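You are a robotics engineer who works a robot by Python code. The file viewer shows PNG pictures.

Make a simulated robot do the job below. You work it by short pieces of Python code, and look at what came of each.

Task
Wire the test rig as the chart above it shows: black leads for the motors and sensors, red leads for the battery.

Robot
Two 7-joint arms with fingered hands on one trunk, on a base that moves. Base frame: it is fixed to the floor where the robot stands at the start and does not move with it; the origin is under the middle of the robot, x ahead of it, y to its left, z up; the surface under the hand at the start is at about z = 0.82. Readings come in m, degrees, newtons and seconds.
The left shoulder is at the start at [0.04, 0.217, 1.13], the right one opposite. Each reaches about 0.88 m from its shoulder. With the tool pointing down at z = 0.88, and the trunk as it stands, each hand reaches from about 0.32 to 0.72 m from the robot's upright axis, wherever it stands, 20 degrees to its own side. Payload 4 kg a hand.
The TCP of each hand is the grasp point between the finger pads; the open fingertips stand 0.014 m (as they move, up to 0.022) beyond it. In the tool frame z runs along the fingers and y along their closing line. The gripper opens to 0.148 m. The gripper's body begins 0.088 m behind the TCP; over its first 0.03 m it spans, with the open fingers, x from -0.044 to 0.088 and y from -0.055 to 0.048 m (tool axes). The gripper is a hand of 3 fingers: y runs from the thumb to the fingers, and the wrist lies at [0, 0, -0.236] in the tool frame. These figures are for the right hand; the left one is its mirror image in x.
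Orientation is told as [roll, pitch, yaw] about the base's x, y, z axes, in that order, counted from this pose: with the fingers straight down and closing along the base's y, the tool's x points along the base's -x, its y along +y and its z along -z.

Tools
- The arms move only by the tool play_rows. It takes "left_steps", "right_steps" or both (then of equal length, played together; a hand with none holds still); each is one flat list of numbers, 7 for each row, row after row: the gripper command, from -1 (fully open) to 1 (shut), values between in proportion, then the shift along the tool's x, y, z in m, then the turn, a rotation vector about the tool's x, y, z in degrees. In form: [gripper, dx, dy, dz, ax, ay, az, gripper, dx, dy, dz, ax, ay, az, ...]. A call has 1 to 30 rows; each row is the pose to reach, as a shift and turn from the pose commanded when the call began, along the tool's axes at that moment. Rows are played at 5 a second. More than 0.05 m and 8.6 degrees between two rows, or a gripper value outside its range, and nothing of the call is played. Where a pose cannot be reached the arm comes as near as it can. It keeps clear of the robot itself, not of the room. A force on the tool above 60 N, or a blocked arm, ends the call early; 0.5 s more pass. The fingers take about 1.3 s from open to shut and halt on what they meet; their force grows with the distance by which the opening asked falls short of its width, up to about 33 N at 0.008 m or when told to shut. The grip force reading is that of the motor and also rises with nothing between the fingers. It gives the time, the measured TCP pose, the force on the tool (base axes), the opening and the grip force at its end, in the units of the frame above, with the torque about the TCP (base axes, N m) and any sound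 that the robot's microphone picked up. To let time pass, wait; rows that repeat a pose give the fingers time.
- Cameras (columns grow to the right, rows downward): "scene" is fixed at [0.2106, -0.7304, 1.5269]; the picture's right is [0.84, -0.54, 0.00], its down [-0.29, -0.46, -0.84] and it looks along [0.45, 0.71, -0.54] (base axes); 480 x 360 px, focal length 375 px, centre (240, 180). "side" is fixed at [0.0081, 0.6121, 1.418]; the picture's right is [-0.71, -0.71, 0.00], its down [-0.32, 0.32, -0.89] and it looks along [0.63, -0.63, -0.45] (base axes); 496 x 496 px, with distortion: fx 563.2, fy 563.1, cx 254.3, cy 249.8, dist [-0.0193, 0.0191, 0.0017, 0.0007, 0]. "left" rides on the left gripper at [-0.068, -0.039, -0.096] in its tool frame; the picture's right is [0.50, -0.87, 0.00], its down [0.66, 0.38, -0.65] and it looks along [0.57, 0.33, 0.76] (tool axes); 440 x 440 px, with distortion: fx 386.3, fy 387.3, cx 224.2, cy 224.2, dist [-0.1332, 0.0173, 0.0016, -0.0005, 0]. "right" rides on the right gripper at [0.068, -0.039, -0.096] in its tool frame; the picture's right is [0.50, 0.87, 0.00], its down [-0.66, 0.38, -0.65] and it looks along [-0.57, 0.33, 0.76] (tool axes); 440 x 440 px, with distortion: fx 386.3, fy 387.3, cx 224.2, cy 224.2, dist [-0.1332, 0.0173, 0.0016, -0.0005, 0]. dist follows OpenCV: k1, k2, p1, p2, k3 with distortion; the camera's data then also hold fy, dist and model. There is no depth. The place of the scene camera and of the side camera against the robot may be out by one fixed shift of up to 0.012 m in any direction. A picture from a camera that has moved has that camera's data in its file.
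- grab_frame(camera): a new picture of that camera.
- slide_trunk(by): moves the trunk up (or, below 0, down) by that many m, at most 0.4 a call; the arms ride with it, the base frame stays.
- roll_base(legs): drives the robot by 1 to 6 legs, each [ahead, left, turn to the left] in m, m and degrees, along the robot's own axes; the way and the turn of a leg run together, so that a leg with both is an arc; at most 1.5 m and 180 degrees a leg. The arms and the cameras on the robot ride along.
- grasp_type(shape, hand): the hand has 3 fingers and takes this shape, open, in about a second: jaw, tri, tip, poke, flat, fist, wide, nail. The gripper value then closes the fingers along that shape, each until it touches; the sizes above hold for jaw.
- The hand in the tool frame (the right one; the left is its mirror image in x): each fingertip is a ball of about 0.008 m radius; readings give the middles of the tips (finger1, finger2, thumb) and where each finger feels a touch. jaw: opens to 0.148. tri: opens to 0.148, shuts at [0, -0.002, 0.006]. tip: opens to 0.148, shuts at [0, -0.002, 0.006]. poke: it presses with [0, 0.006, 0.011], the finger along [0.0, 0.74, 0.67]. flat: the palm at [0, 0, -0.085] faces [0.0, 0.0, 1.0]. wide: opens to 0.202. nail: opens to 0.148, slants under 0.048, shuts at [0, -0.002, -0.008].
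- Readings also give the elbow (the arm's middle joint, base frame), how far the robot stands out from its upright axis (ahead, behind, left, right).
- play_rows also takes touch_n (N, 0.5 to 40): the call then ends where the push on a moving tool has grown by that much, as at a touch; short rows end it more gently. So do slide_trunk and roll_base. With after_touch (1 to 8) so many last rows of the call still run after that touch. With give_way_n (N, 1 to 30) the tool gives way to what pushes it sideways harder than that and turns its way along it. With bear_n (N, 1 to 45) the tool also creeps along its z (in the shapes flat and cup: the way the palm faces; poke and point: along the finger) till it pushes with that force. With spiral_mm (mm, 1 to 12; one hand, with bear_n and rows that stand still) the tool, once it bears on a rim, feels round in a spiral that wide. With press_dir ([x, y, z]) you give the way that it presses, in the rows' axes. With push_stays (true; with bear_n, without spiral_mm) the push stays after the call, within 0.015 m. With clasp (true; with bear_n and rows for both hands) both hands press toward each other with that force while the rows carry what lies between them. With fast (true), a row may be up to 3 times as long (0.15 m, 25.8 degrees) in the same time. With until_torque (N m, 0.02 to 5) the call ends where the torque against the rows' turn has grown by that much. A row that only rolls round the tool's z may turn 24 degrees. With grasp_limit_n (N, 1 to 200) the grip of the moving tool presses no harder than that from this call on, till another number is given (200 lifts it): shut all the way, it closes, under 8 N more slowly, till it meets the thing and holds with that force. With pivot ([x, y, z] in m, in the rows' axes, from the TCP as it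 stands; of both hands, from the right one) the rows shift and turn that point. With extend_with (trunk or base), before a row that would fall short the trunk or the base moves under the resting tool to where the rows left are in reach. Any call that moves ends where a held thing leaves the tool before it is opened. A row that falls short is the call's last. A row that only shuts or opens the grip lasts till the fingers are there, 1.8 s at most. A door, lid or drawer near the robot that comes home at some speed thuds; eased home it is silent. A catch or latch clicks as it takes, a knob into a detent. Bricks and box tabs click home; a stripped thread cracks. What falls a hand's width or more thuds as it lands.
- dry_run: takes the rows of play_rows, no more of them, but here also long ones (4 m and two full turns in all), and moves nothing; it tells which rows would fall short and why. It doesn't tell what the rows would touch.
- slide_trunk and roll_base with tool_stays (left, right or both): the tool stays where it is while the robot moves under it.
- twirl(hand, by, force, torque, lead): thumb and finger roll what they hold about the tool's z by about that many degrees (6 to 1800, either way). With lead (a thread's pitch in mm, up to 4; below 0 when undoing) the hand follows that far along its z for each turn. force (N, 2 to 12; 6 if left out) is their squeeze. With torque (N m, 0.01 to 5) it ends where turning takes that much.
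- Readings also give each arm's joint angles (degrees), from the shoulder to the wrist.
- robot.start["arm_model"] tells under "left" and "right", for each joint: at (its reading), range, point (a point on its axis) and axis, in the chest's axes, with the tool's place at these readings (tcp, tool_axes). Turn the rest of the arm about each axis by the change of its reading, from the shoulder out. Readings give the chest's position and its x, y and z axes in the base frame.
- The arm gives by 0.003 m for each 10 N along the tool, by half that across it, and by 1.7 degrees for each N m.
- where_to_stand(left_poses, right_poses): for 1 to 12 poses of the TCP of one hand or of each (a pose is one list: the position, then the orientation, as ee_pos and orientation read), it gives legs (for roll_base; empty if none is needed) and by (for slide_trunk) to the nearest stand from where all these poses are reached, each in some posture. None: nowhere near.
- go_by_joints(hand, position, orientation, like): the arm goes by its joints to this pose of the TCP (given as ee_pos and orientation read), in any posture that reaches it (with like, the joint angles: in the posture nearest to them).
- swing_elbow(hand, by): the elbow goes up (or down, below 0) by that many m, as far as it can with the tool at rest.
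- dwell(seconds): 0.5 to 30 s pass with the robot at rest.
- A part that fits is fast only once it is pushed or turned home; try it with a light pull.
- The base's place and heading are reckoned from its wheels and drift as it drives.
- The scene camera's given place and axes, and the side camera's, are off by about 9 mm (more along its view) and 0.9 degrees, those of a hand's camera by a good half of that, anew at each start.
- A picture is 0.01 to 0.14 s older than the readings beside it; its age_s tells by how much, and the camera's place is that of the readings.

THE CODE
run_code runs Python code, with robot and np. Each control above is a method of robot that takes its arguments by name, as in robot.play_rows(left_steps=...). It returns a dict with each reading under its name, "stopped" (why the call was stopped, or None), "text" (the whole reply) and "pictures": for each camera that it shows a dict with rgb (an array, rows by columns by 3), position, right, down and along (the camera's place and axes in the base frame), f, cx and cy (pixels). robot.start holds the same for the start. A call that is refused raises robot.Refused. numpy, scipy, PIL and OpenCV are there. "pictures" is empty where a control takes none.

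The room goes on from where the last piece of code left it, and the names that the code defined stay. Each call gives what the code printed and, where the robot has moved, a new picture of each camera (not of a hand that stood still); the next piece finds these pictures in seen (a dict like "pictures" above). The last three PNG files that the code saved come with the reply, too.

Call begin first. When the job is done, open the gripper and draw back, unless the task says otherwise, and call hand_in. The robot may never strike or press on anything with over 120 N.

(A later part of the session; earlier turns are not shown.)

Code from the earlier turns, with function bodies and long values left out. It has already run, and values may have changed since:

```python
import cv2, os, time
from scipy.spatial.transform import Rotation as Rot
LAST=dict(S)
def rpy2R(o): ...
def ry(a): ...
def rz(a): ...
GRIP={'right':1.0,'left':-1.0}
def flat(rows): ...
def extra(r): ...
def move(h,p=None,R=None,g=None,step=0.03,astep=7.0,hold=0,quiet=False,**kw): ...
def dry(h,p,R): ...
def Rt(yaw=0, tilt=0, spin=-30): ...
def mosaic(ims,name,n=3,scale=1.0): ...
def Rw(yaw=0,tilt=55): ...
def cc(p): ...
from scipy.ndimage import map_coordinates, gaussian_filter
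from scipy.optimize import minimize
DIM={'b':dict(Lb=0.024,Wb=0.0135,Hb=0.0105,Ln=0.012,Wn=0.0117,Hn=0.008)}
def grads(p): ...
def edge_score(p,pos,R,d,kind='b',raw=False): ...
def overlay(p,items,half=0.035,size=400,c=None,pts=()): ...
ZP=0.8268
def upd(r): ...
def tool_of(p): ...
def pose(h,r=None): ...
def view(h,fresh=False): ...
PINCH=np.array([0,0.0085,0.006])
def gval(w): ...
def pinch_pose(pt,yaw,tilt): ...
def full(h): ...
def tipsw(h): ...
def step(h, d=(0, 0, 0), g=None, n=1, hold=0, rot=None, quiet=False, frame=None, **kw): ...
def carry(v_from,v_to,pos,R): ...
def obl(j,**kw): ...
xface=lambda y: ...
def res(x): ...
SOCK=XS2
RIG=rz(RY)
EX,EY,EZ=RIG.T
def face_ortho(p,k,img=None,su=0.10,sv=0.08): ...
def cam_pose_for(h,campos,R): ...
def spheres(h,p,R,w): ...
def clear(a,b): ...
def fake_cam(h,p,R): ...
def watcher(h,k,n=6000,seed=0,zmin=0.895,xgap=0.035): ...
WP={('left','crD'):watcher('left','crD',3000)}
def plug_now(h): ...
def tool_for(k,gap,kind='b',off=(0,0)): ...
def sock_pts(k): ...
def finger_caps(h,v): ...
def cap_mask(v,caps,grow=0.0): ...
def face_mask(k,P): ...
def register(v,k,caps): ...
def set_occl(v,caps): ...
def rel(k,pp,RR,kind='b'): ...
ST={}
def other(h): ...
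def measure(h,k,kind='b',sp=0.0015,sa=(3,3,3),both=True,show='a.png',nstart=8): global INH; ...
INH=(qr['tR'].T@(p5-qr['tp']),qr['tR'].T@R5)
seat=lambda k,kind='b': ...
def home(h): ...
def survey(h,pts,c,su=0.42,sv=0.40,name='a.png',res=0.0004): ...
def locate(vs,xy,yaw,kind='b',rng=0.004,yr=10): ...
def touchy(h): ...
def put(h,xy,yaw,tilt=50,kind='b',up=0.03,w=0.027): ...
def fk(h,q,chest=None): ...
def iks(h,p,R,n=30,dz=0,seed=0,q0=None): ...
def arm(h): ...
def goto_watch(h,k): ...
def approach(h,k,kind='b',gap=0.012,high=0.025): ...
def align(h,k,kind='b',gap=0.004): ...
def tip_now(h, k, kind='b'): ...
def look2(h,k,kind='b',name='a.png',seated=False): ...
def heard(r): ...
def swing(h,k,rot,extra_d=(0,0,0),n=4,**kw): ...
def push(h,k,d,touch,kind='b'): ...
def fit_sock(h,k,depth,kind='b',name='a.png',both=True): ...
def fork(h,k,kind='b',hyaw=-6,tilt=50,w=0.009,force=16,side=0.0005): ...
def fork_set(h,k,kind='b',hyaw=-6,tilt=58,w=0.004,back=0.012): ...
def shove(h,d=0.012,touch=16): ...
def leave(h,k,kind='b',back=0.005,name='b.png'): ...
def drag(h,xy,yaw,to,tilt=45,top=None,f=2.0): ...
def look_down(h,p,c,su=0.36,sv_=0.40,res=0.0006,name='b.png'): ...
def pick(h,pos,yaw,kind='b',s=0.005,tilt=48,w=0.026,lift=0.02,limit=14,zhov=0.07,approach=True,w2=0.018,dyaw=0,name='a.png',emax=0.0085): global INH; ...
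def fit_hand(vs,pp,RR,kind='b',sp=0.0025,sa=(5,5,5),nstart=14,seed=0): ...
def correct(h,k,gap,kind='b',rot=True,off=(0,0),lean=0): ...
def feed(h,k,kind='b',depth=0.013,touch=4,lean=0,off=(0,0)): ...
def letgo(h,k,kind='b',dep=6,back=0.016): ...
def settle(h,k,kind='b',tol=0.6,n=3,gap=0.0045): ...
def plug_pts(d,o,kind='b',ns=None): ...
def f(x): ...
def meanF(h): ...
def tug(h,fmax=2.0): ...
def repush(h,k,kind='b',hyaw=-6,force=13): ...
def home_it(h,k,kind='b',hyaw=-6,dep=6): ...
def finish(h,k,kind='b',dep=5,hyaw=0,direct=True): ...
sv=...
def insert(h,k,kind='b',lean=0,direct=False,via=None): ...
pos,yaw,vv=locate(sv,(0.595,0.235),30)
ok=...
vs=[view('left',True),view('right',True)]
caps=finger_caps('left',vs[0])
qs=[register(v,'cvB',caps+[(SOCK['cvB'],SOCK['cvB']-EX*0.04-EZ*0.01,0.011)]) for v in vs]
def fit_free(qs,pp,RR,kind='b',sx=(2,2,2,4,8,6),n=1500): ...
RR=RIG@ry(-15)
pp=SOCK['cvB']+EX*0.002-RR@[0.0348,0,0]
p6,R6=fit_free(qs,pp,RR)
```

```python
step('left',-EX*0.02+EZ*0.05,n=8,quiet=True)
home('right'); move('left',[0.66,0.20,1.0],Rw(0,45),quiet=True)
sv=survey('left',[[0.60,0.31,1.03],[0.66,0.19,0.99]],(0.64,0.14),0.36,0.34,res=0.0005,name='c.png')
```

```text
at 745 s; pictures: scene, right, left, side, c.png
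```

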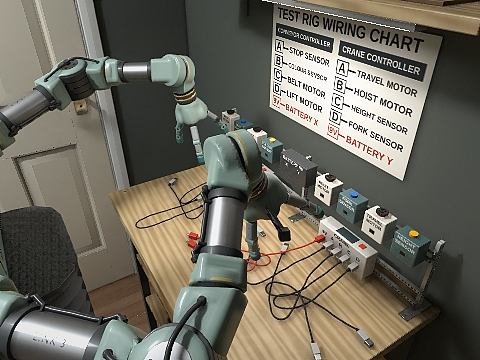

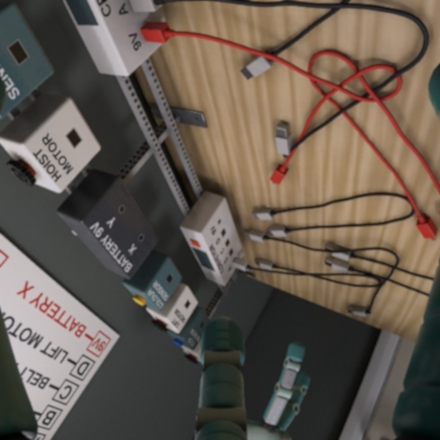

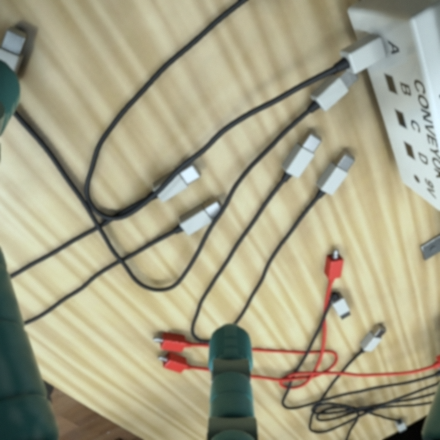

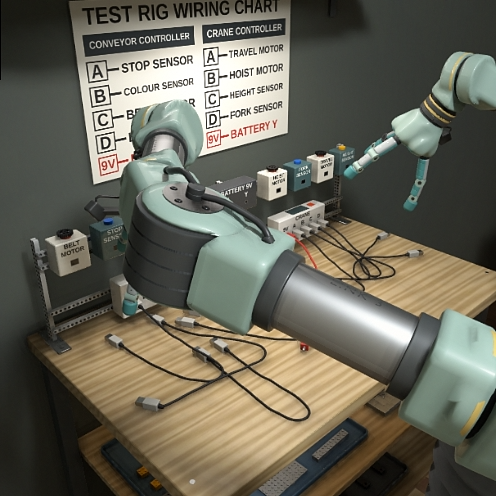

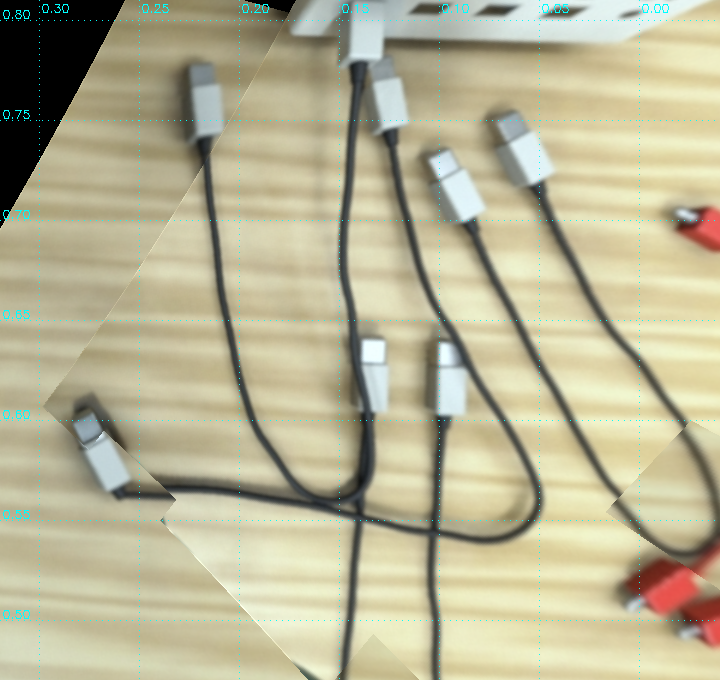

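```python
home('left')
move('right',[0.58,-0.36,1.05],Rt(0,20,70),quiet=True)
sv=survey('right',[[0.62,-0.54,1.03],[0.62,-0.38,1.0],[0.62,-0.27,0.97]],(0.62,-0.27),0.52,0.32,res=0.0004,name='c.png')
for k in ['fork','height','travel']:
    WP[('left',k)]=watcher('left',k,3000,zmin=1.0); print(dry('left',*WP[('left',k)]).split('\n')[0])
```

```text
fork cost 1.47 [-0.0976  0.128   0.0971 65.8223 54.73   99.9022] cam-T [-0.1226  0.2494  0.0923] uv [279.0048  45.2217]
every row is in reach
height cost 1.62 [-0.1039  0.1538  0.1048 44.8405 65.     68.1312] cam-T [-0.1366  0.2734  0.1014] uv [178.081   60.7749]
left hand would fall short: row 8, 9 (row 8: the arm would meet the other arm; short by 0.043 m and 4.0 degrees; the last pose is in reach with the trunk moved by 0.05 m; with extend_with the robot looks for a place from which the rows are in reach)
travel cost 1.52 [-0.0939  0.1384  0.1043 49.345  62.2156 77.9851] cam-T [-0.1272  0.2577  0.0974] uv [191.6971  45.6092]
every row is in reach
at 755 s; pictures: scene, right, left, side, c.png
```

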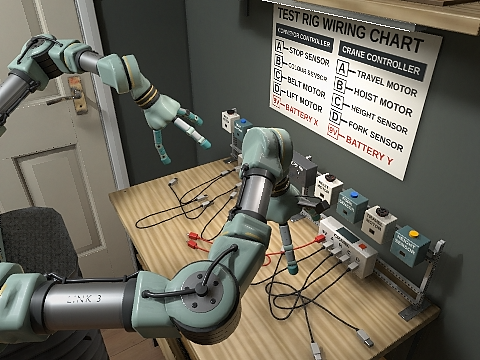

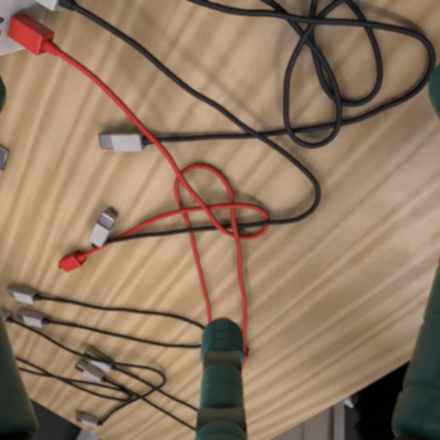

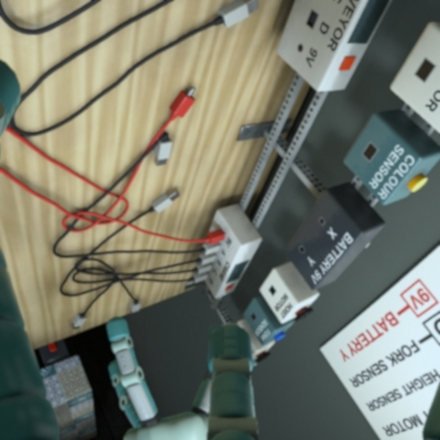

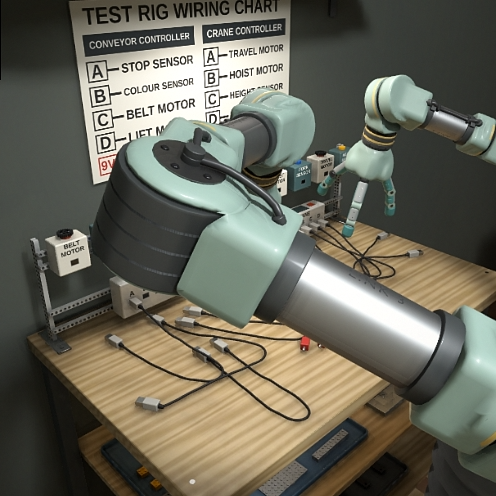

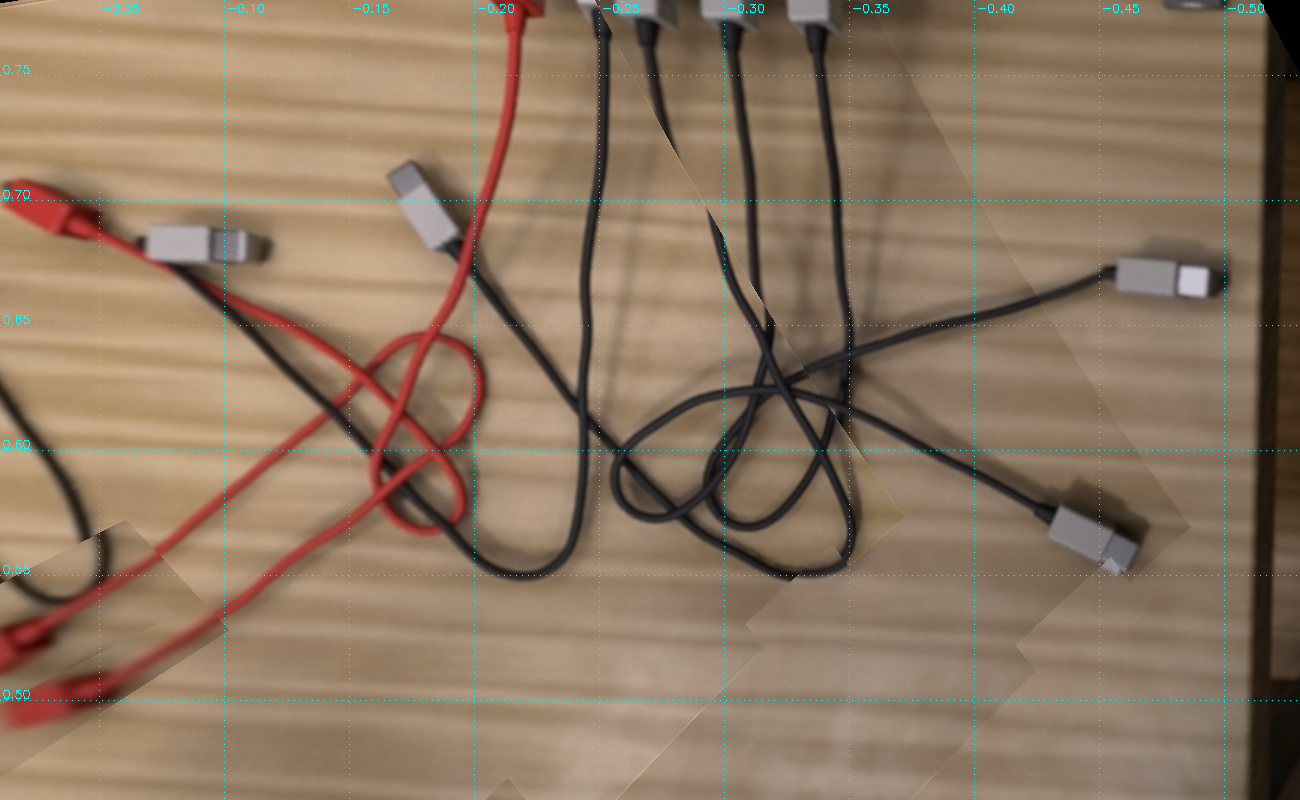

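```python
def pick(h,pos,yaw,kind='b',s=0.005,tilt=48,w=0.026,lift=0.02,limit=14,zhov=0.07,approach=True,w2=0.018,dyaw=0,name='a.png',emax=0.0065):
    global INH
    d=DIM[kind]; ims=[]; cen=lambda:(pos+rz(yaw)@[d['Lb']*0.7,0,0])[:2]
    pk=pos+rz(yaw)@[s,0,0]; pk[2]=ZP
    if approach:
        r=move(h,*pinch_pose(pk+[0,0,zhov]-rz(yaw)@[0.02,0,0],yaw+dyaw,tilt),g=gval(w),quiet=True,hold=1)
    r=move(h,*pinch_pose(pk+[0,0,0.019],yaw+dyaw,tilt),g=gval(w),step=0.008,hold=2,quiet=True,touch_n=5)
    if r['stopped'] or 'out of reach' in r['text']: return False
    v=view(h); p2,y2,_=locate([v],cen(),yaw,kind,0.003,5); ims.append(overlay(v,[(p2,rz(y2),d,kind)],0.035,300))
    if np.linalg.norm(p2-pos)>0.006: print('plug moved?'); mosaic(ims,name,3); return False
    pos=p2 if np.linalg.norm(p2-pos)>0.0025 else (pos+p2)/2; yaw=(yaw+y2)/2
    pk=pos+rz(yaw)@[s,0,0]; pk[2]=ZP
    p,R=pinch_pose(pk+[0,0,0.010],yaw+dyaw,tilt); move(h,p,R,step=0.004,hold=1,quiet=True)
    r=step(h,(0,0,-0.012),n=8,touch_n=3,quiet=True); t1=touchy(h)
    v=view(h); p2,y2,_=locate([v],cen(),yaw,kind,0.003,5); ims.append(overlay(v,[(p2,rz(y2),d,kind)],0.035,300))
    e=(v['tp']+v['tR']@PINCH-p2)@rz(y2); print(' pinch in plug frame',(e*1000).round(1),t1)
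    if abs(e[1])>0.004 or abs(e[0]-s)>0.0045 or e[2]>emax: print('bad place'); mosaic(ims,name,3); return False
    step(h,rz(y2)@[s-e[0],-e[1],0.001],n=2,hold=1,quiet=True)
    step(h,g=gval(w2),hold=3,quiet=True)
    for i in range(3):
        r=step(h,(0,0,-0.005),n=5,touch_n=3.5,quiet=True)
        if r['stopped'] and touchy(h): break
    step(h,hold=3,quiet=True); F=meanF(h)[2]
    dz=float(np.clip((5-F)/4000,0,0.0012)); print(' down2',touchy(h),'F',F,'dz',dz)
    step(h,(0,0,-dz),n=1,hold=1,quiet=True)
    step(h,(0,0,-0.001),g=1.0,hold=4,grasp_limit_n=limit,quiet=True)
    step(h,(0,0,lift),n=int(lift/0.004)+1,hold=2,quiet=True); print(' held w',LAST[h+'_width'],LAST[h+'_finger_force'],LAST[h+'_fingertips'],touchy(h))
    Rp=Rw(0,tilt).T@rz(-dyaw/2)@ry(4); INH=(PINCH+Rw(0,tilt).T@[-s+0.0015,0,0.0],Rp)
    v=view(h); set_occl(v,finger_caps(h,v))
    p5,R5,info=fit_hand([v],v['tp']+v['tR']@INH[0],v['tR']@INH[1],kind,0.001,(3,4,3),6)
    print(' in hand',float(info[0][0]),info[0][1],'tips in plug',ST['mid'].round(1))
    INH=(v['tR'].T@(p5-v['tp']),v['tR'].T@R5)
    ims.append(overlay(v,[(p5,R5,d,kind)],0.035,300)); mosaic(ims,name,3)
    return LAST[h+'_width']>0.002
def good(h): return LAST[h+'_width']>0.0063 and LAST[h+'_fingertips'][2][1]<-0.003
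pos,yaw,vv=locate(sv[:1],(0.669,-0.474),-95)
move('right',*pinch_pose([0.66,-0.42,0.98],-60,45),g=gval(0.026),quiet=True)
ok=pick('right',pos,yaw,s=0.004,tilt=47,name='c.png'); arm('right')
```

```text
located [ 0.67   -0.4591  0.8267] -95.9 682 1
  >> right hand out of reach, approached as far as the arm can: row 6 (row 6: the arm is stretched; short by 0.003 m and 1.0 degrees)
  >> right hand out of reach, approached as far as the arm can: row 6 (row 6: the arm is stretched; short by 0.008 m and 0.0 degrees)
right [85.0, 11.4, -86.5, 12.4, 76.0, -111.5, -46.4] elbow [0.4042, -0.26, 1.0656]
at 762 s; pictures: scene, right, side
```

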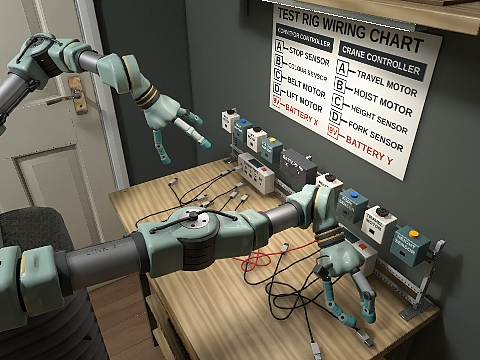

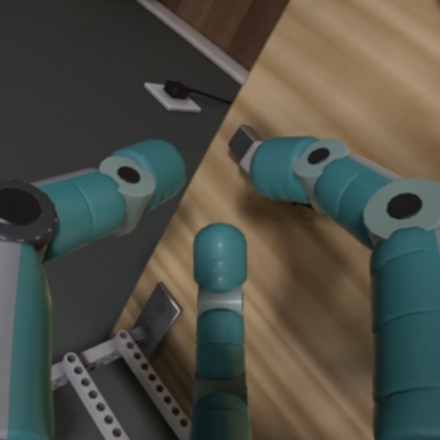

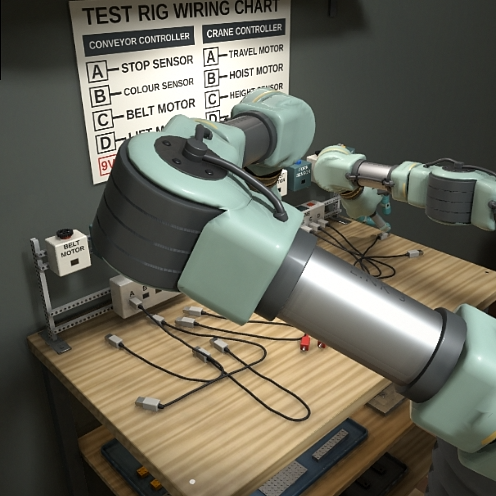

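```python
step('right',(-0.01,0,0.02),n=3,quiet=True)
ok=pick('right',pos,yaw,s=0.005,tilt=47,name='c.png',dyaw=16,w=0.028,zhov=0.045); arm('right')
```

```text
located [ 0.6707 -0.4595  0.8267] -96.0 376 1
 located [ 0.6698 -0.4595  0.8267] -96.6 442 1
 pinch in plug frame [ 4.4 -1.2  3.9] right_touch: [[0.0163, 0.0144, 0.014], [-0.0144, 0.0139, 0.015], -]
 down2 right_touch: [[0.0123, 0.0115, 0.0133], [-0.0117, 0.0121, 0.0135], -] F 2.67 dz 0.0005825
 held w 0.0074 14.2 [[0.0115, 0.0056, 0.0046], [-0.0115, 0.0062, 0.0051], [-0.0002, -0.0046, 0.0042]] right_touch: [[0.0071, 0.0062, 0.0052], [-0.0067, 0.0054, 0.0063], [0.0007, 0.0001, 0.0063]]
 in hand 203.7 [-0.6, 0.0, -0.0, -0.7, -3.1, -0.5] tips in plug [5.  0.3 4.3]
right [80.2, 30.0, -82.3, 52.3, 75.8, -118.6, -39.4] elbow [0.3702, -0.3739, 1.0407]
at 780 s; pictures: scene, right, side, c.png
```

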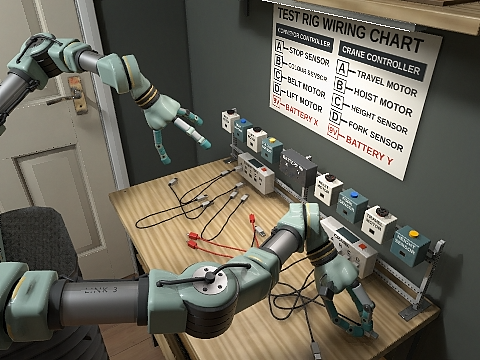

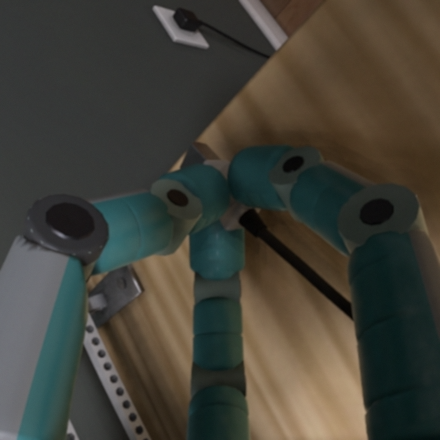

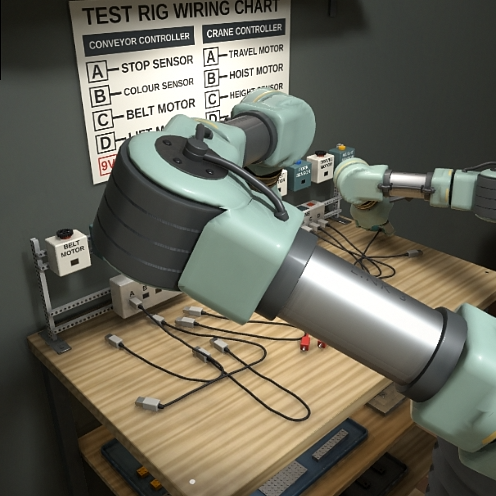

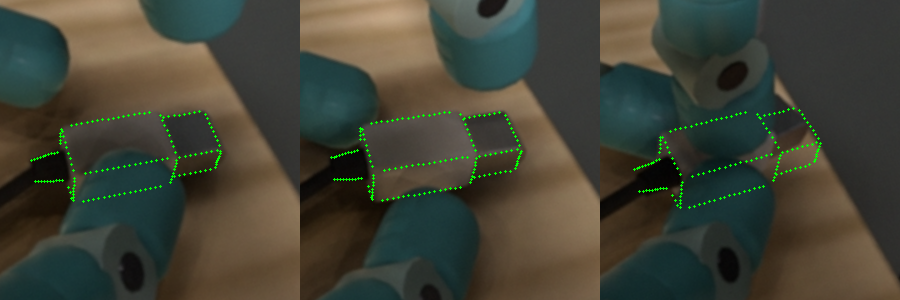

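```python
def refit(h,kind='b',tilt=47,s=0.0045):
    global INH
    INH=(PINCH+Rw(0,tilt).T@[-s+0.0015,0,0.0],Rw(0,tilt).T@ry(4))
    v=view(h); set_occl(v,finger_caps(h,v))
    p5,R5,info=fit_hand([v],v['tp']+v['tR']@INH[0],v['tR']@INH[1],kind,0.001,(3,4,3),6)
    print(' in hand',float(info[0][0]),info[0][1],'tips in plug',ST['mid'].round(1)); INH=(v['tR'].T@(p5-v['tp']),v['tR'].T@R5)
refit('right')
def carry_to(h,pts):
    for pt,yaw in pts:
        r=move(h,*pinch_pose(pt,yaw,48),step=0.01,astep=4,quiet=True,touch_n=3.5,hold=3)
        print(' at',pt,'F',meanF(h),'w',LAST[h+'_width'])
        if r['stopped']: return False
    return True
ok=carry_to('right',[([0.665,-0.44,0.92],-55),([0.67,-0.37,0.98],-15),([0.69,-0.295,0.995],0)])
```

```text
in hand 229.1 [0.1, 1.9, -0.5, 4.4, 0.7, 3.8] tips in plug [3.5 0.  3.2]
 at [0.665, -0.44, 0.92] F [-0.23 -0.07  0.09] w 0.0069
 at [0.67, -0.37, 0.98] F [ 0.12  0.08 -0.07] w 0.0069
 at [0.69, -0.295, 0.995] F [-0.11  0.04  0.04] w 0.0069
at 793 s; pictures: scene, right, side
```

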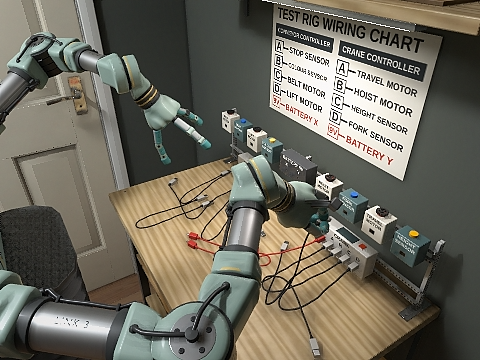

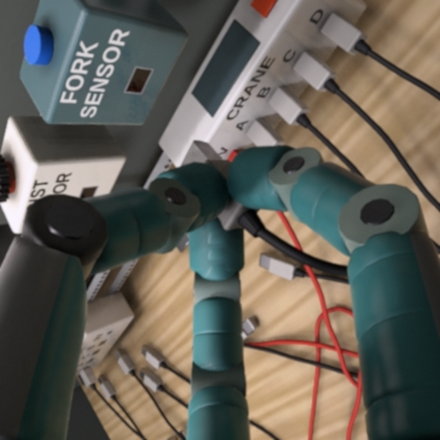

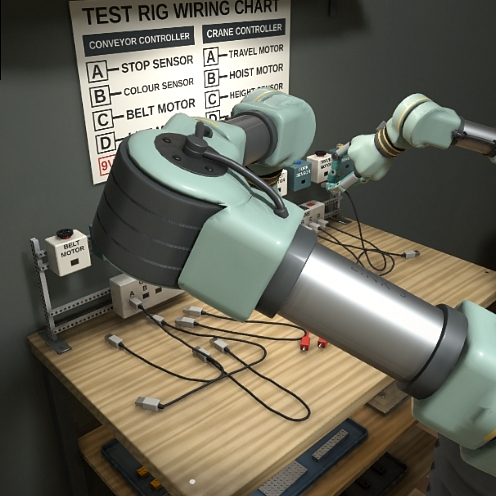

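```python
def set_occl(v,caps):
    grads(v)
    f=cv2.GaussianBlur(v['rgb'].astype(np.float32),(0,0),0.8)
    m=(f[...,1]>f[...,0]*(1.18 if v['cam']=='right' else 1.28)+3).astype(np.uint8)
    if caps and v['position'][2]>0.0 and ST.get('teal'): m=m&cap_mask(v,caps,0.002)
    m=cv2.dilate(m,np.ones((3,3),np.uint8))|cap_mask(v,[c for i,c in enumerate(caps) if i%3],0)
    v['_m']=1-gaussian_filter(m.astype(np.float32),0.7)
ST['teal']=True
def approach(h,k,kind='b',gap=0.012,high=None):
    if high is None: high=0.025 if SOCK[k][2]<0.9 else 0.005
    p,R=tool_for(k,gap,kind)
    pc,Rc=pose(h)
    r=move(h,[pc[0],pc[1],max(pc[2],min(p[2]+high,pc[2]+0.06))],step=0.01,quiet=True,touch_n=5)
    if r['stopped']: return False
    r=move(h,p-EX*0.015+EZ*high,R,step=0.01,astep=4,quiet=True,touch_n=5)
    if r['stopped']: return False
    r=move(h,p,R,step=0.005,hold=2,touch_n=5,quiet=True); return not r['stopped']
goto_watch('left','fork'); arm('left')
if approach('right','fork'): align('right','fork'); settle('right','fork',n=2)
```

```text
left [99.6, 5.5, -81.8, 60.8, 119.3, -56.5, -77.3] elbow [0.3991, 0.2227, 1.1618]
 ncc [0.87, 0.81] sh [[0.3, -0.6, 0.0], [0.5, -0.0, 0.9]] fit [(465.1, [-0.1, -0.4, -1.1, 0.9, 0.4, -2.0]), (465.1, [0.0, -0.4, -1.2, 0.9, -0.2, -2.4])]
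 tip [-11.24   1.34  -3.  ] ang [ 1.   0.3 -2. ]
 ncc [0.85, 0.77] sh [[0.3, 0.1, 0.3], [0.6, 0.0, 0.9]] fit [(479.6, [0.6, 0.4, -0.7, -0.1, -1.0, -0.4]), (479.6, [0.6, 0.3, -0.7, -0.1, -1.1, -0.5])]
 tip [-5.49  0.77 -0.58] ang [-0.2 -1.  -0.6]
 ncc [0.87, 0.74] sh [[0.3, -1.0, -0.3], [0.6, 0.0, 0.9]] fit [(498.2, [0.1, -0.0, 0.0, -0.0, -0.4, -0.2]), (498.2, [0.1, -0.0, 0.0, -0.0, -0.3, -0.2])]
 tip [-3.65 -0.78 -0.41] ang [-0.2 -1.3 -0.8]
 ncc [0.86, 0.74] sh [[0.2, -0.0, 0.2], [0.6, 0.0, 0.9]] fit [(496.3, [0.1, 0.0, -0.0, -0.0, -0.2, -0.1]), (496.2, [0.1, 0.1, -0.1, -0.0, -0.3, -0.2])]
 tip [-4.45  0.64 -0.06] ang [-0.2 -1.5 -0.9]
at 802 s; pictures: scene, right, left, side, a.png
```

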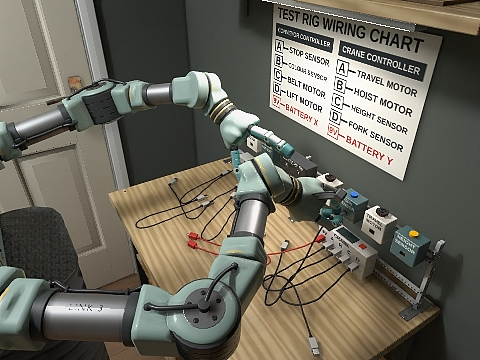

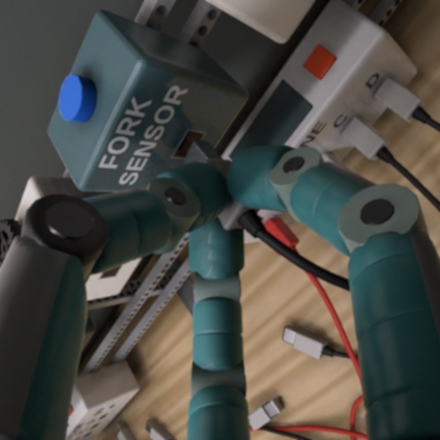

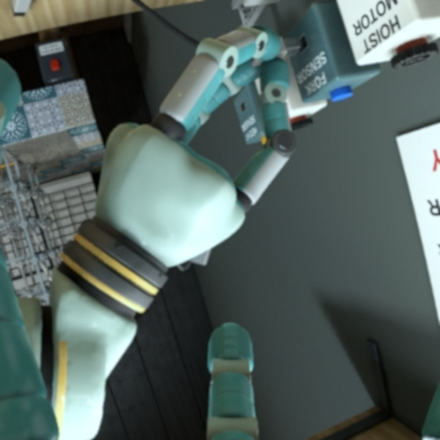

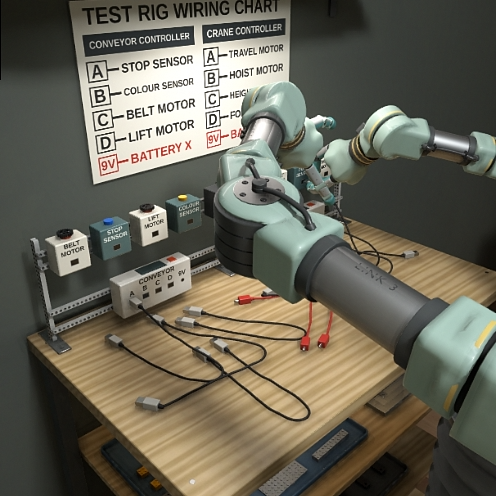

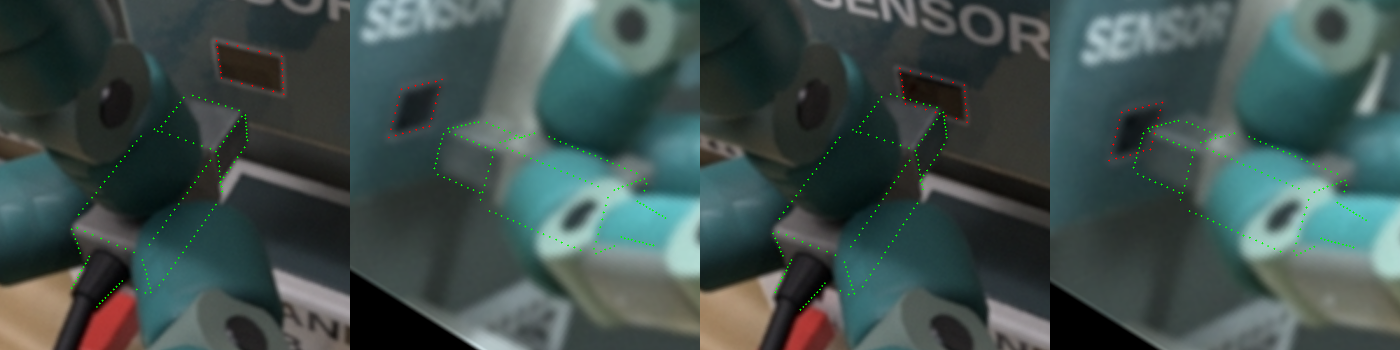

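```python
def feed(h,k,kind='b',lean=0,tries=4,gain=0.65):
    for i in range(tries):
        ST['off']=ST['tp']-(pose(h)[0]+np.array(LAST[h+'_ee_pos']))/2
        e=ST['e']/1000
        correct(h,k,0.003,kind,rot=False,lean=lean if i==0 else 0,off=(e[1]*(1-gain),e[2]*(1-gain)))
        r=step(h,EX*0.0075,n=10,touch_n=2.5,quiet=True); t=tip_now(h,k,kind)
        print(' entry',i,t.round(1),'stopped' if r['stopped'] else '',LAST[h+'_width'],touchy(h))
        if r['stopped'] and 'left the tool' in r['stopped']: return -1,r
        if not r['stopped'] or t[0]>2.6: break
        step(h,-EX*(0.004+max(0,t[0])/1000),n=4,hold=2,quiet=True); measure(h,k,kind,show=None,nstart=6)
        gain=1.0
    else: return 0,r
    r=step(h,EX*0.006,n=8,touch_n=5,quiet=True); t=tip_now(h,k,kind)
    print(' fed to',t.round(1),'F',LAST[h+'_contact_force'],'stopped' if r['stopped'] else '',heard(r),touchy(h)); return t[0],r
dep,r=feed('right','fork')
if dep>3: ok=finish('right','fork',dep=dep)
else: look2('right','fork',name='b.png')
```

```text
entry 0 [ 2.2 -0.4  0.3] stopped 0.0069 right_touch: [[0.0068, 0.0062, 0.0051], [-0.0066, 0.0055, 0.0063], [0.0001, 0.0007, 0.0085]]
 ncc [0.89, 0.75] sh [[0.0, -0.2, -0.1], [0.7, 0.1, 0.7]] fit [(491.9, [-0.1, -0.1, 0.1, 0.0, 0.2, 0.1]), (491.9, [-0.1, -0.1, 0.1, 0.0, 0.3, 0.1])]
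 tip [-3.85 -0.81  0.44] ang [-0.2 -1.3 -0.8]
 entry 1 [3.  0.3 0.6] stopped 0.0069 right_touch: [[0.0077, 0.0059, 0.0038], [-0.0074, 0.0057, 0.0068], [0.0001, -0.0001, 0.0083]]
 fed to [3.  0.  1.2] F [-3.6, 0.2, -0.4] stopped [] right_touch: [[0.007, 0.0053, 0.0055], [-0.0077, 0.006, 0.0056], [-0.0003, 0.0012, 0.0071]]
at 812 s; pictures: scene, right, side, b.png
```

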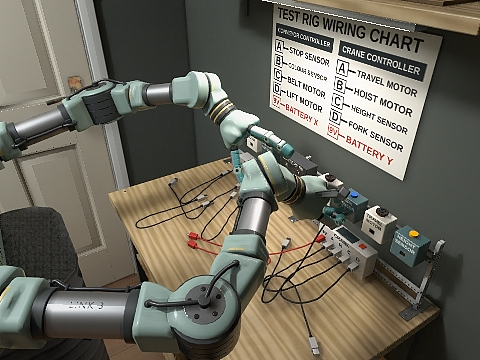

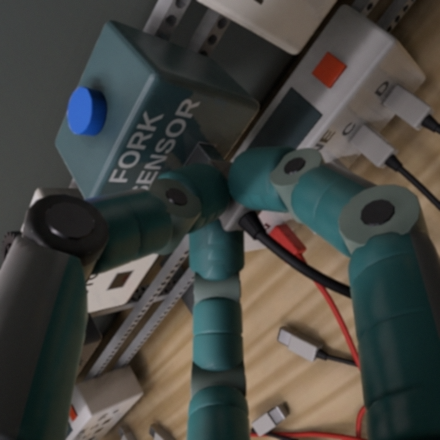

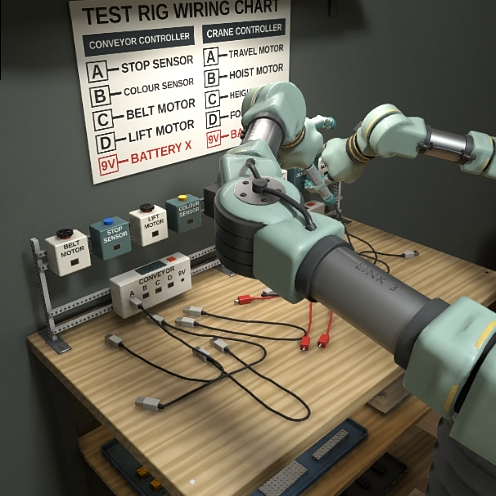

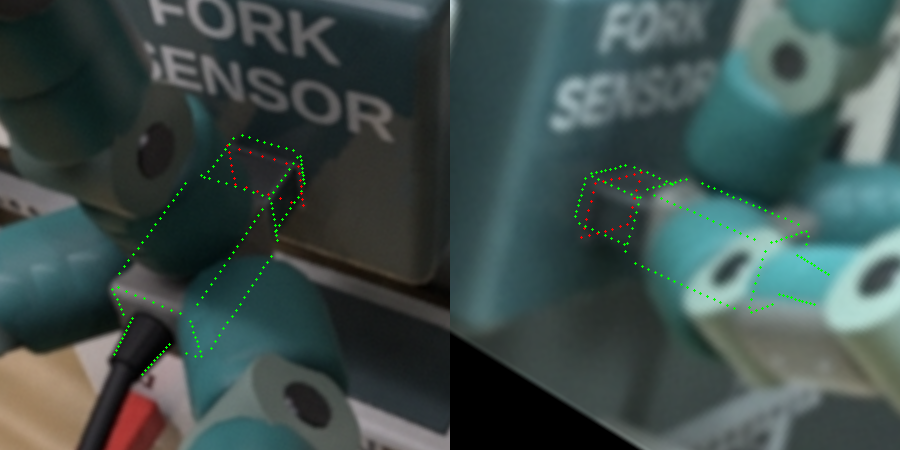

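```python
def wiggle(h,k,kind='b',amp=0.0009,order=None):
    step(h,hold=3,quiet=True); F=RIG.T@meanF(h); print(' F',F.round(2))
    if F[0]>-3: step(h,EX*float((F[0]+3.5)/2500),n=2,hold=3,quiet=True); F=RIG.T@meanF(h); print(' F',F.round(2))
    cur=np.zeros(2); F0=F[0]
    for o in order or [(0,-1),(1,-1),(1,0),(1,1),(0,1),(-1,1),(-1,0),(-1,-1),(0,-2),(0,0)]:
        o=np.array(o)*amp; d=o-cur; cur=o
        r=step(h,EY*d[0]+EZ*d[1],n=2,hold=3,quiet=True); F=RIG.T@meanF(h); print('  ',(o*1000).round(1),F.round(2),LAST[h+'_width'])
        if r['stopped']: print(r['stopped']); return False
        if F[0]>max(F0*0.45,-1.6): return True
    return False
ok=wiggle('right','fork')
if ok:
    r=push('right','fork',0.005,5); dep=tip_now('right','fork')[0]
look2('right','fork',name='b.png')
```

```text
F [-3.07  1.02 -0.63]
   [ 0.  -0.9] [-2.62  0.71 -0.56] 0.0071
   [ 0.9 -0.9] [-1.34 -0.04  0.08] 0.0071
 pushed to [3.4 1.7 0.1] F [-2.4, -0.1, 0.5] stopped [] right_touch: [[0.0058, 0.0075, 0.0051], [-0.0084, 0.006, 0.0059], [0.0004, 0.0005, 0.0067]]
at 817 s; pictures: scene, side, b.png
```

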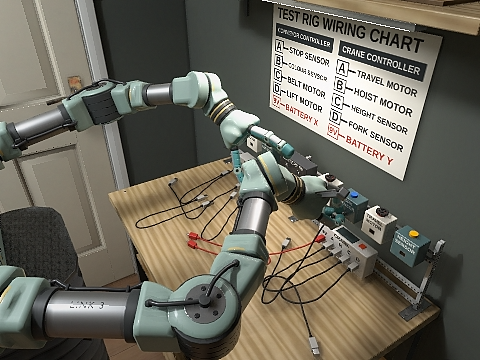

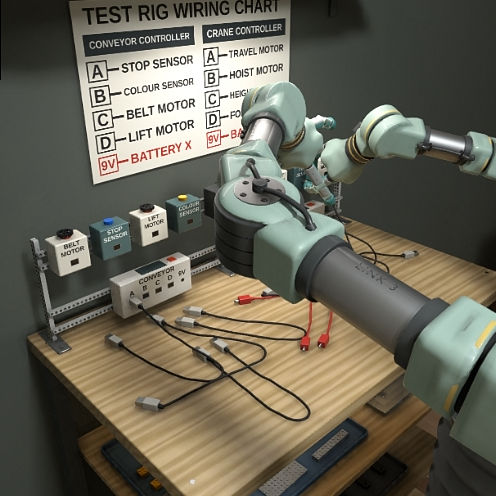

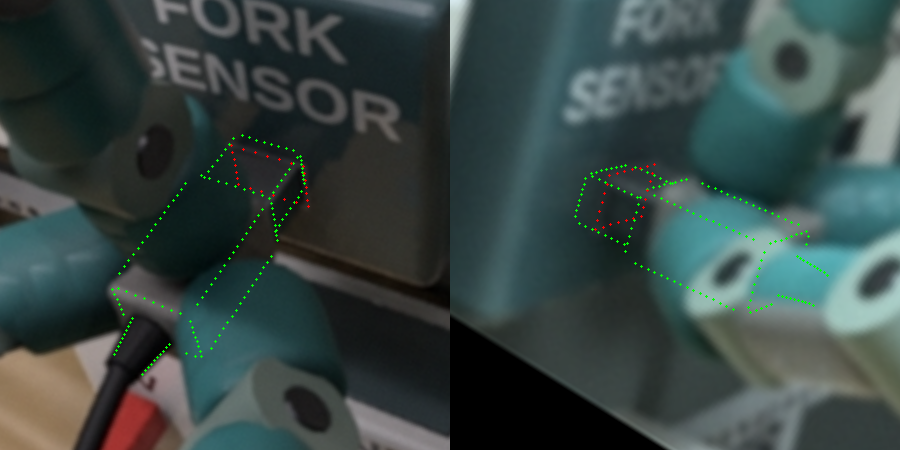

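```python
step('right',-EY*0.0005,hold=3,quiet=True); print(RIG.T@meanF('right'),LAST['right_torque'])
swing('right','fork',EX*-3.5); step('right',hold=3,quiet=True); print(RIG.T@meanF('right'),LAST['right_torque'])
r=push('right','fork',0.005,5); step('right',hold=3,quiet=True); print(RIG.T@meanF('right'),LAST['right_torque'])
look2('right','fork',name='b.png')
```

```text
[-2.5875  0.6435 -0.42  ] [0.02, 0.02, -0.01]
[-1.3979 -0.4862 -0.1   ] [0.03, 0.01, 0.0]
 pushed to [3.9 1.9 0.4] F [-3.3, 0.1, -0.4] stopped [] right_touch: [[0.0068, 0.0068, 0.0042], [-0.0081, 0.006, 0.0055], [0.0004, 0.0013, 0.0074]]
[-3.7703 -0.0373 -0.01  ] [0.03, 0.04, -0.02]
at 822 s; pictures: scene, right, side, b.png
```

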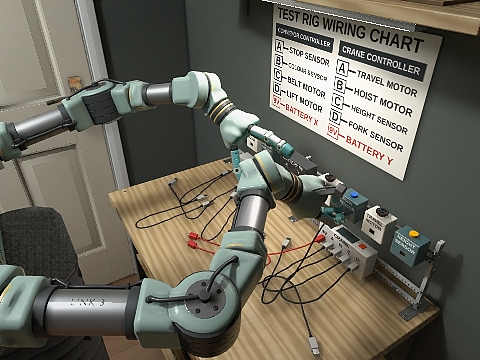

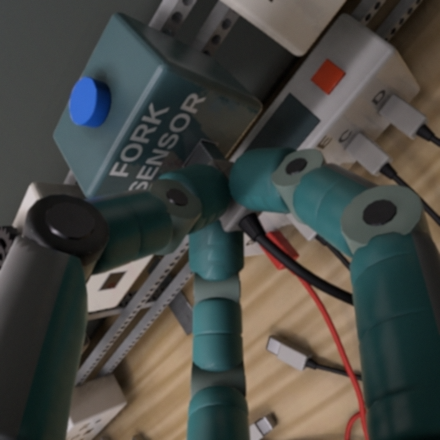

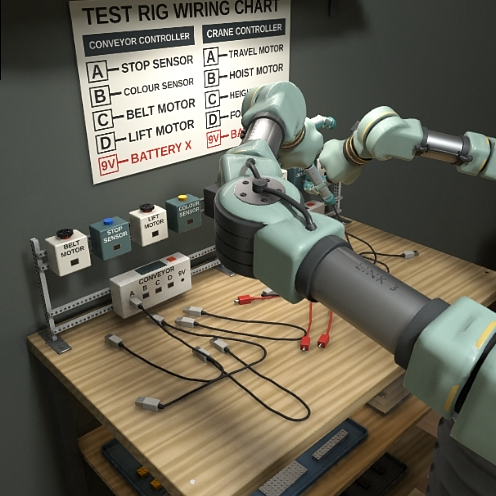

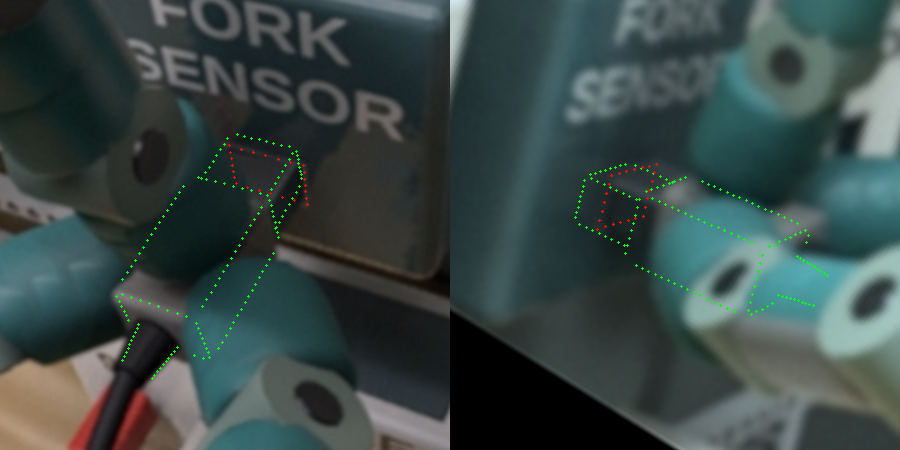

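```python
step('right',-EX*0.006,n=4,hold=2,quiet=True)
measure('right','fork',show=None,sa=(4,4,4)); 
correct('right','fork',0.002,rot=False)
measure('right','fork',show=None,sa=(4,4,4))
def bright(q,g=1.8):
    q=dict(q); q['rgb']=(255*(q['rgb']/255.)**(1/g)).astype(np.uint8); return q
def zoom(k,kind='b',name='a.png',half=0.016):
    c=SOCK[k]-EX*0.006
    mosaic([overlay(bright(q),[(ST['p'],ST['R'],DIM[kind],kind)] if o else [],half,450,c=c,pts=[(sock_pts(k),(255,0,0))] if o else []) for o in (0,1) for q in ST['qs']],name,2)
zoom('fork')
```

```text
ncc [0.86, 0.78] sh [[0.6, -1.3, -0.1], [0.7, 0.1, 0.8]] fit [(505.9, [-0.6, -0.8, -0.3, 0.7, 1.0, -1.4]), (505.7, [-0.6, -0.8, -0.3, 0.7, 1.3, -1.3])]
 tip [-1.62  0.62 -1.3 ] ang [-2.8 -0.4 -2.3]
 ncc [0.87, 0.77] sh [[-0.5, 0.6, -0.1], [0.6, 0.0, 0.8]] fit [(494.7, [-0.5, -0.4, 0.4, -1.8, 0.9, 0.3]), (494.6, [-0.5, -0.3, 0.4, -1.6, 0.9, 0.4])]
 tip [-2.5  -1.02  0.04] ang [-4.6  0.5 -1.9]
at 824 s; pictures: scene, right, side, a.png
```

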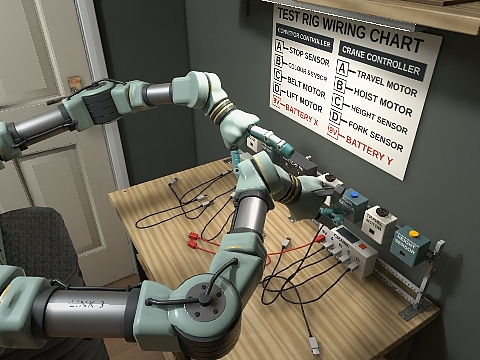

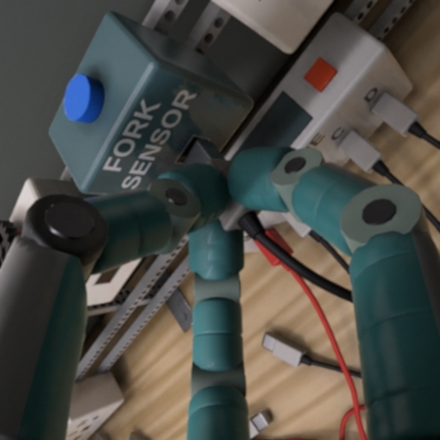

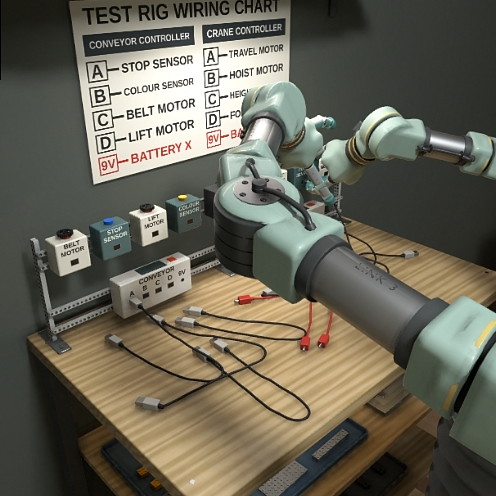

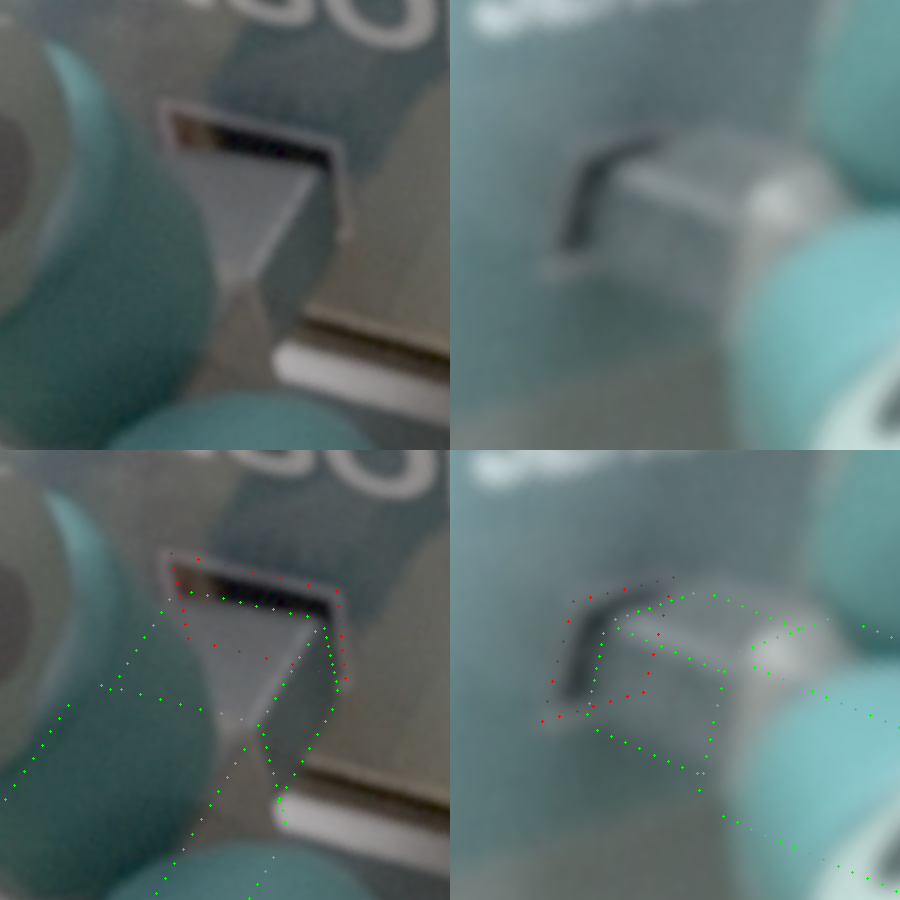

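```python
def spiral(h,k,kind='b',bear=6,mm=3):
    R=rpy2R(LAST[h+'_orientation'])
    r=upd(robot.play_rows(**{h+'_steps':flat([[GRIP[h],0,0,0,0,0,0]]*3)},bear_n=bear,spiral_mm=mm,press_dir=(R.T@EX).tolist()))
    extra(r); t=tip_now(h,k,kind); print(' spiral',t.round(1),LAST[h+'_contact_force'],LAST[h+'_width'],touchy(h)); return t[0],r
ST['off']=ST['tp']-(pose('right')[0]+np.array(LAST['right_ee_pos']))/2
step('right',EY*0.0005,hold=3,grasp_limit_n=18,quiet=True); print(LAST['right_width'],LAST['right_finger_force'],LAST['right_fingertips'])
r=step('right',EX*0.006,n=8,touch_n=2,quiet=True); print(tip_now('right','fork'),r['stopped'])
dep,r=spiral('right','fork')
look2('right','fork',name='b.png')
```

```text
0.007 18.1 [[0.011, 0.0059, 0.0052], [-0.0129, 0.0056, 0.005], [-0.0001, -0.0038, 0.0033]]
[1.5423 0.1153 0.5435] stopped in row 8 (right hand): the force on the tool changed by as much as was asked; the commanded pose now lies on the row's line, as far along as the tool got
  >> the right tool went since the first touch: [-0.0007, -0.0002, 0.0017]
 spiral [ 1.3 -1.6  1.6] [-3.1, 2.4, -0.1] 0.008 right_touch: [[0.0057, 0.0056, 0.0037], [-0.0086, 0.005, 0.005], [-0.0002, 0.0014, 0.0063]]
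at 845 s; pictures: scene, right, side, b.png
```

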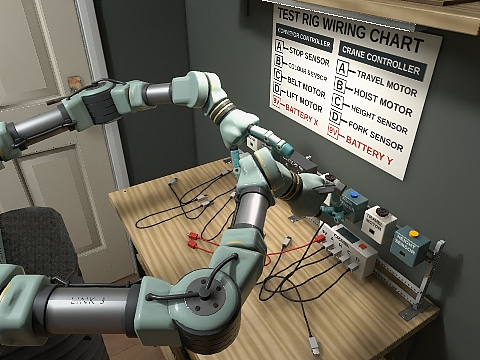

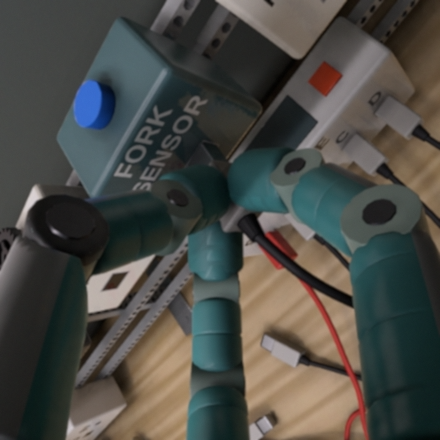

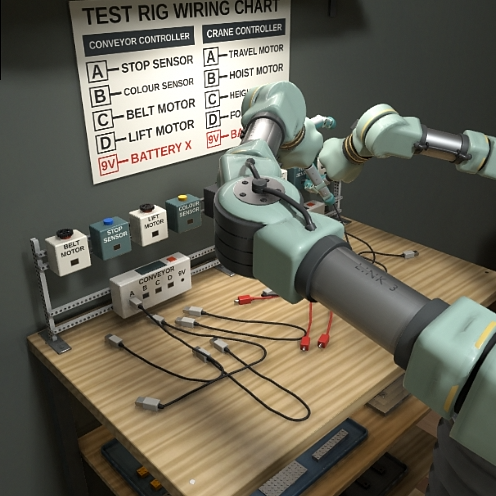

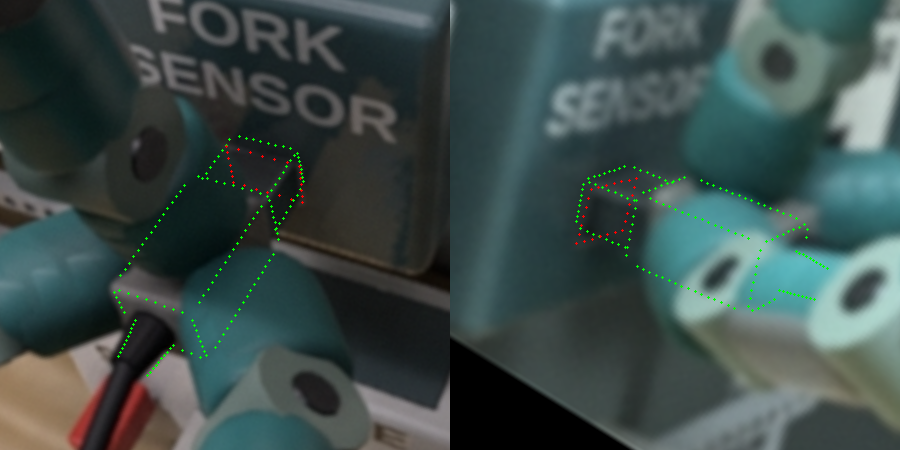

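```python
step('right',-EX*0.006,n=4,hold=2,quiet=True)
measure('right','fork',show=None,sa=(4,4,4)); 
correct('right','fork',0.002,rot=True)
measure('right','fork',show=None,sa=(4,4,4)); zoom('fork')
```

```text
ncc [0.88, 0.78] sh [[0.2, -0.8, -0.2], [0.7, 0.1, 0.8]] fit [(471.0, [-0.4, -0.6, -0.7, -1.9, 2.5, -1.2]), (471.0, [-0.3, -0.6, -0.8, -1.8, 2.4, -1.3])]
 tip [-4.06 -3.21  1.17] ang [-6.9  3.5 -4. ]
 ncc [0.9, 0.77] sh [[-0.2, -0.9, -0.8], [0.6, 0.1, 0.8]] fit [(515.2, [0.7, -0.4, 0.3, -1.1, -2.9, -2.5]), (515.1, [0.7, -0.4, 0.3, -1.0, -2.8, -2.5])]
 tip [-0.69 -0.48  0.59] ang [-1.2 -3.  -2.5]
at 849 s; pictures: scene, right, side, a.png
```

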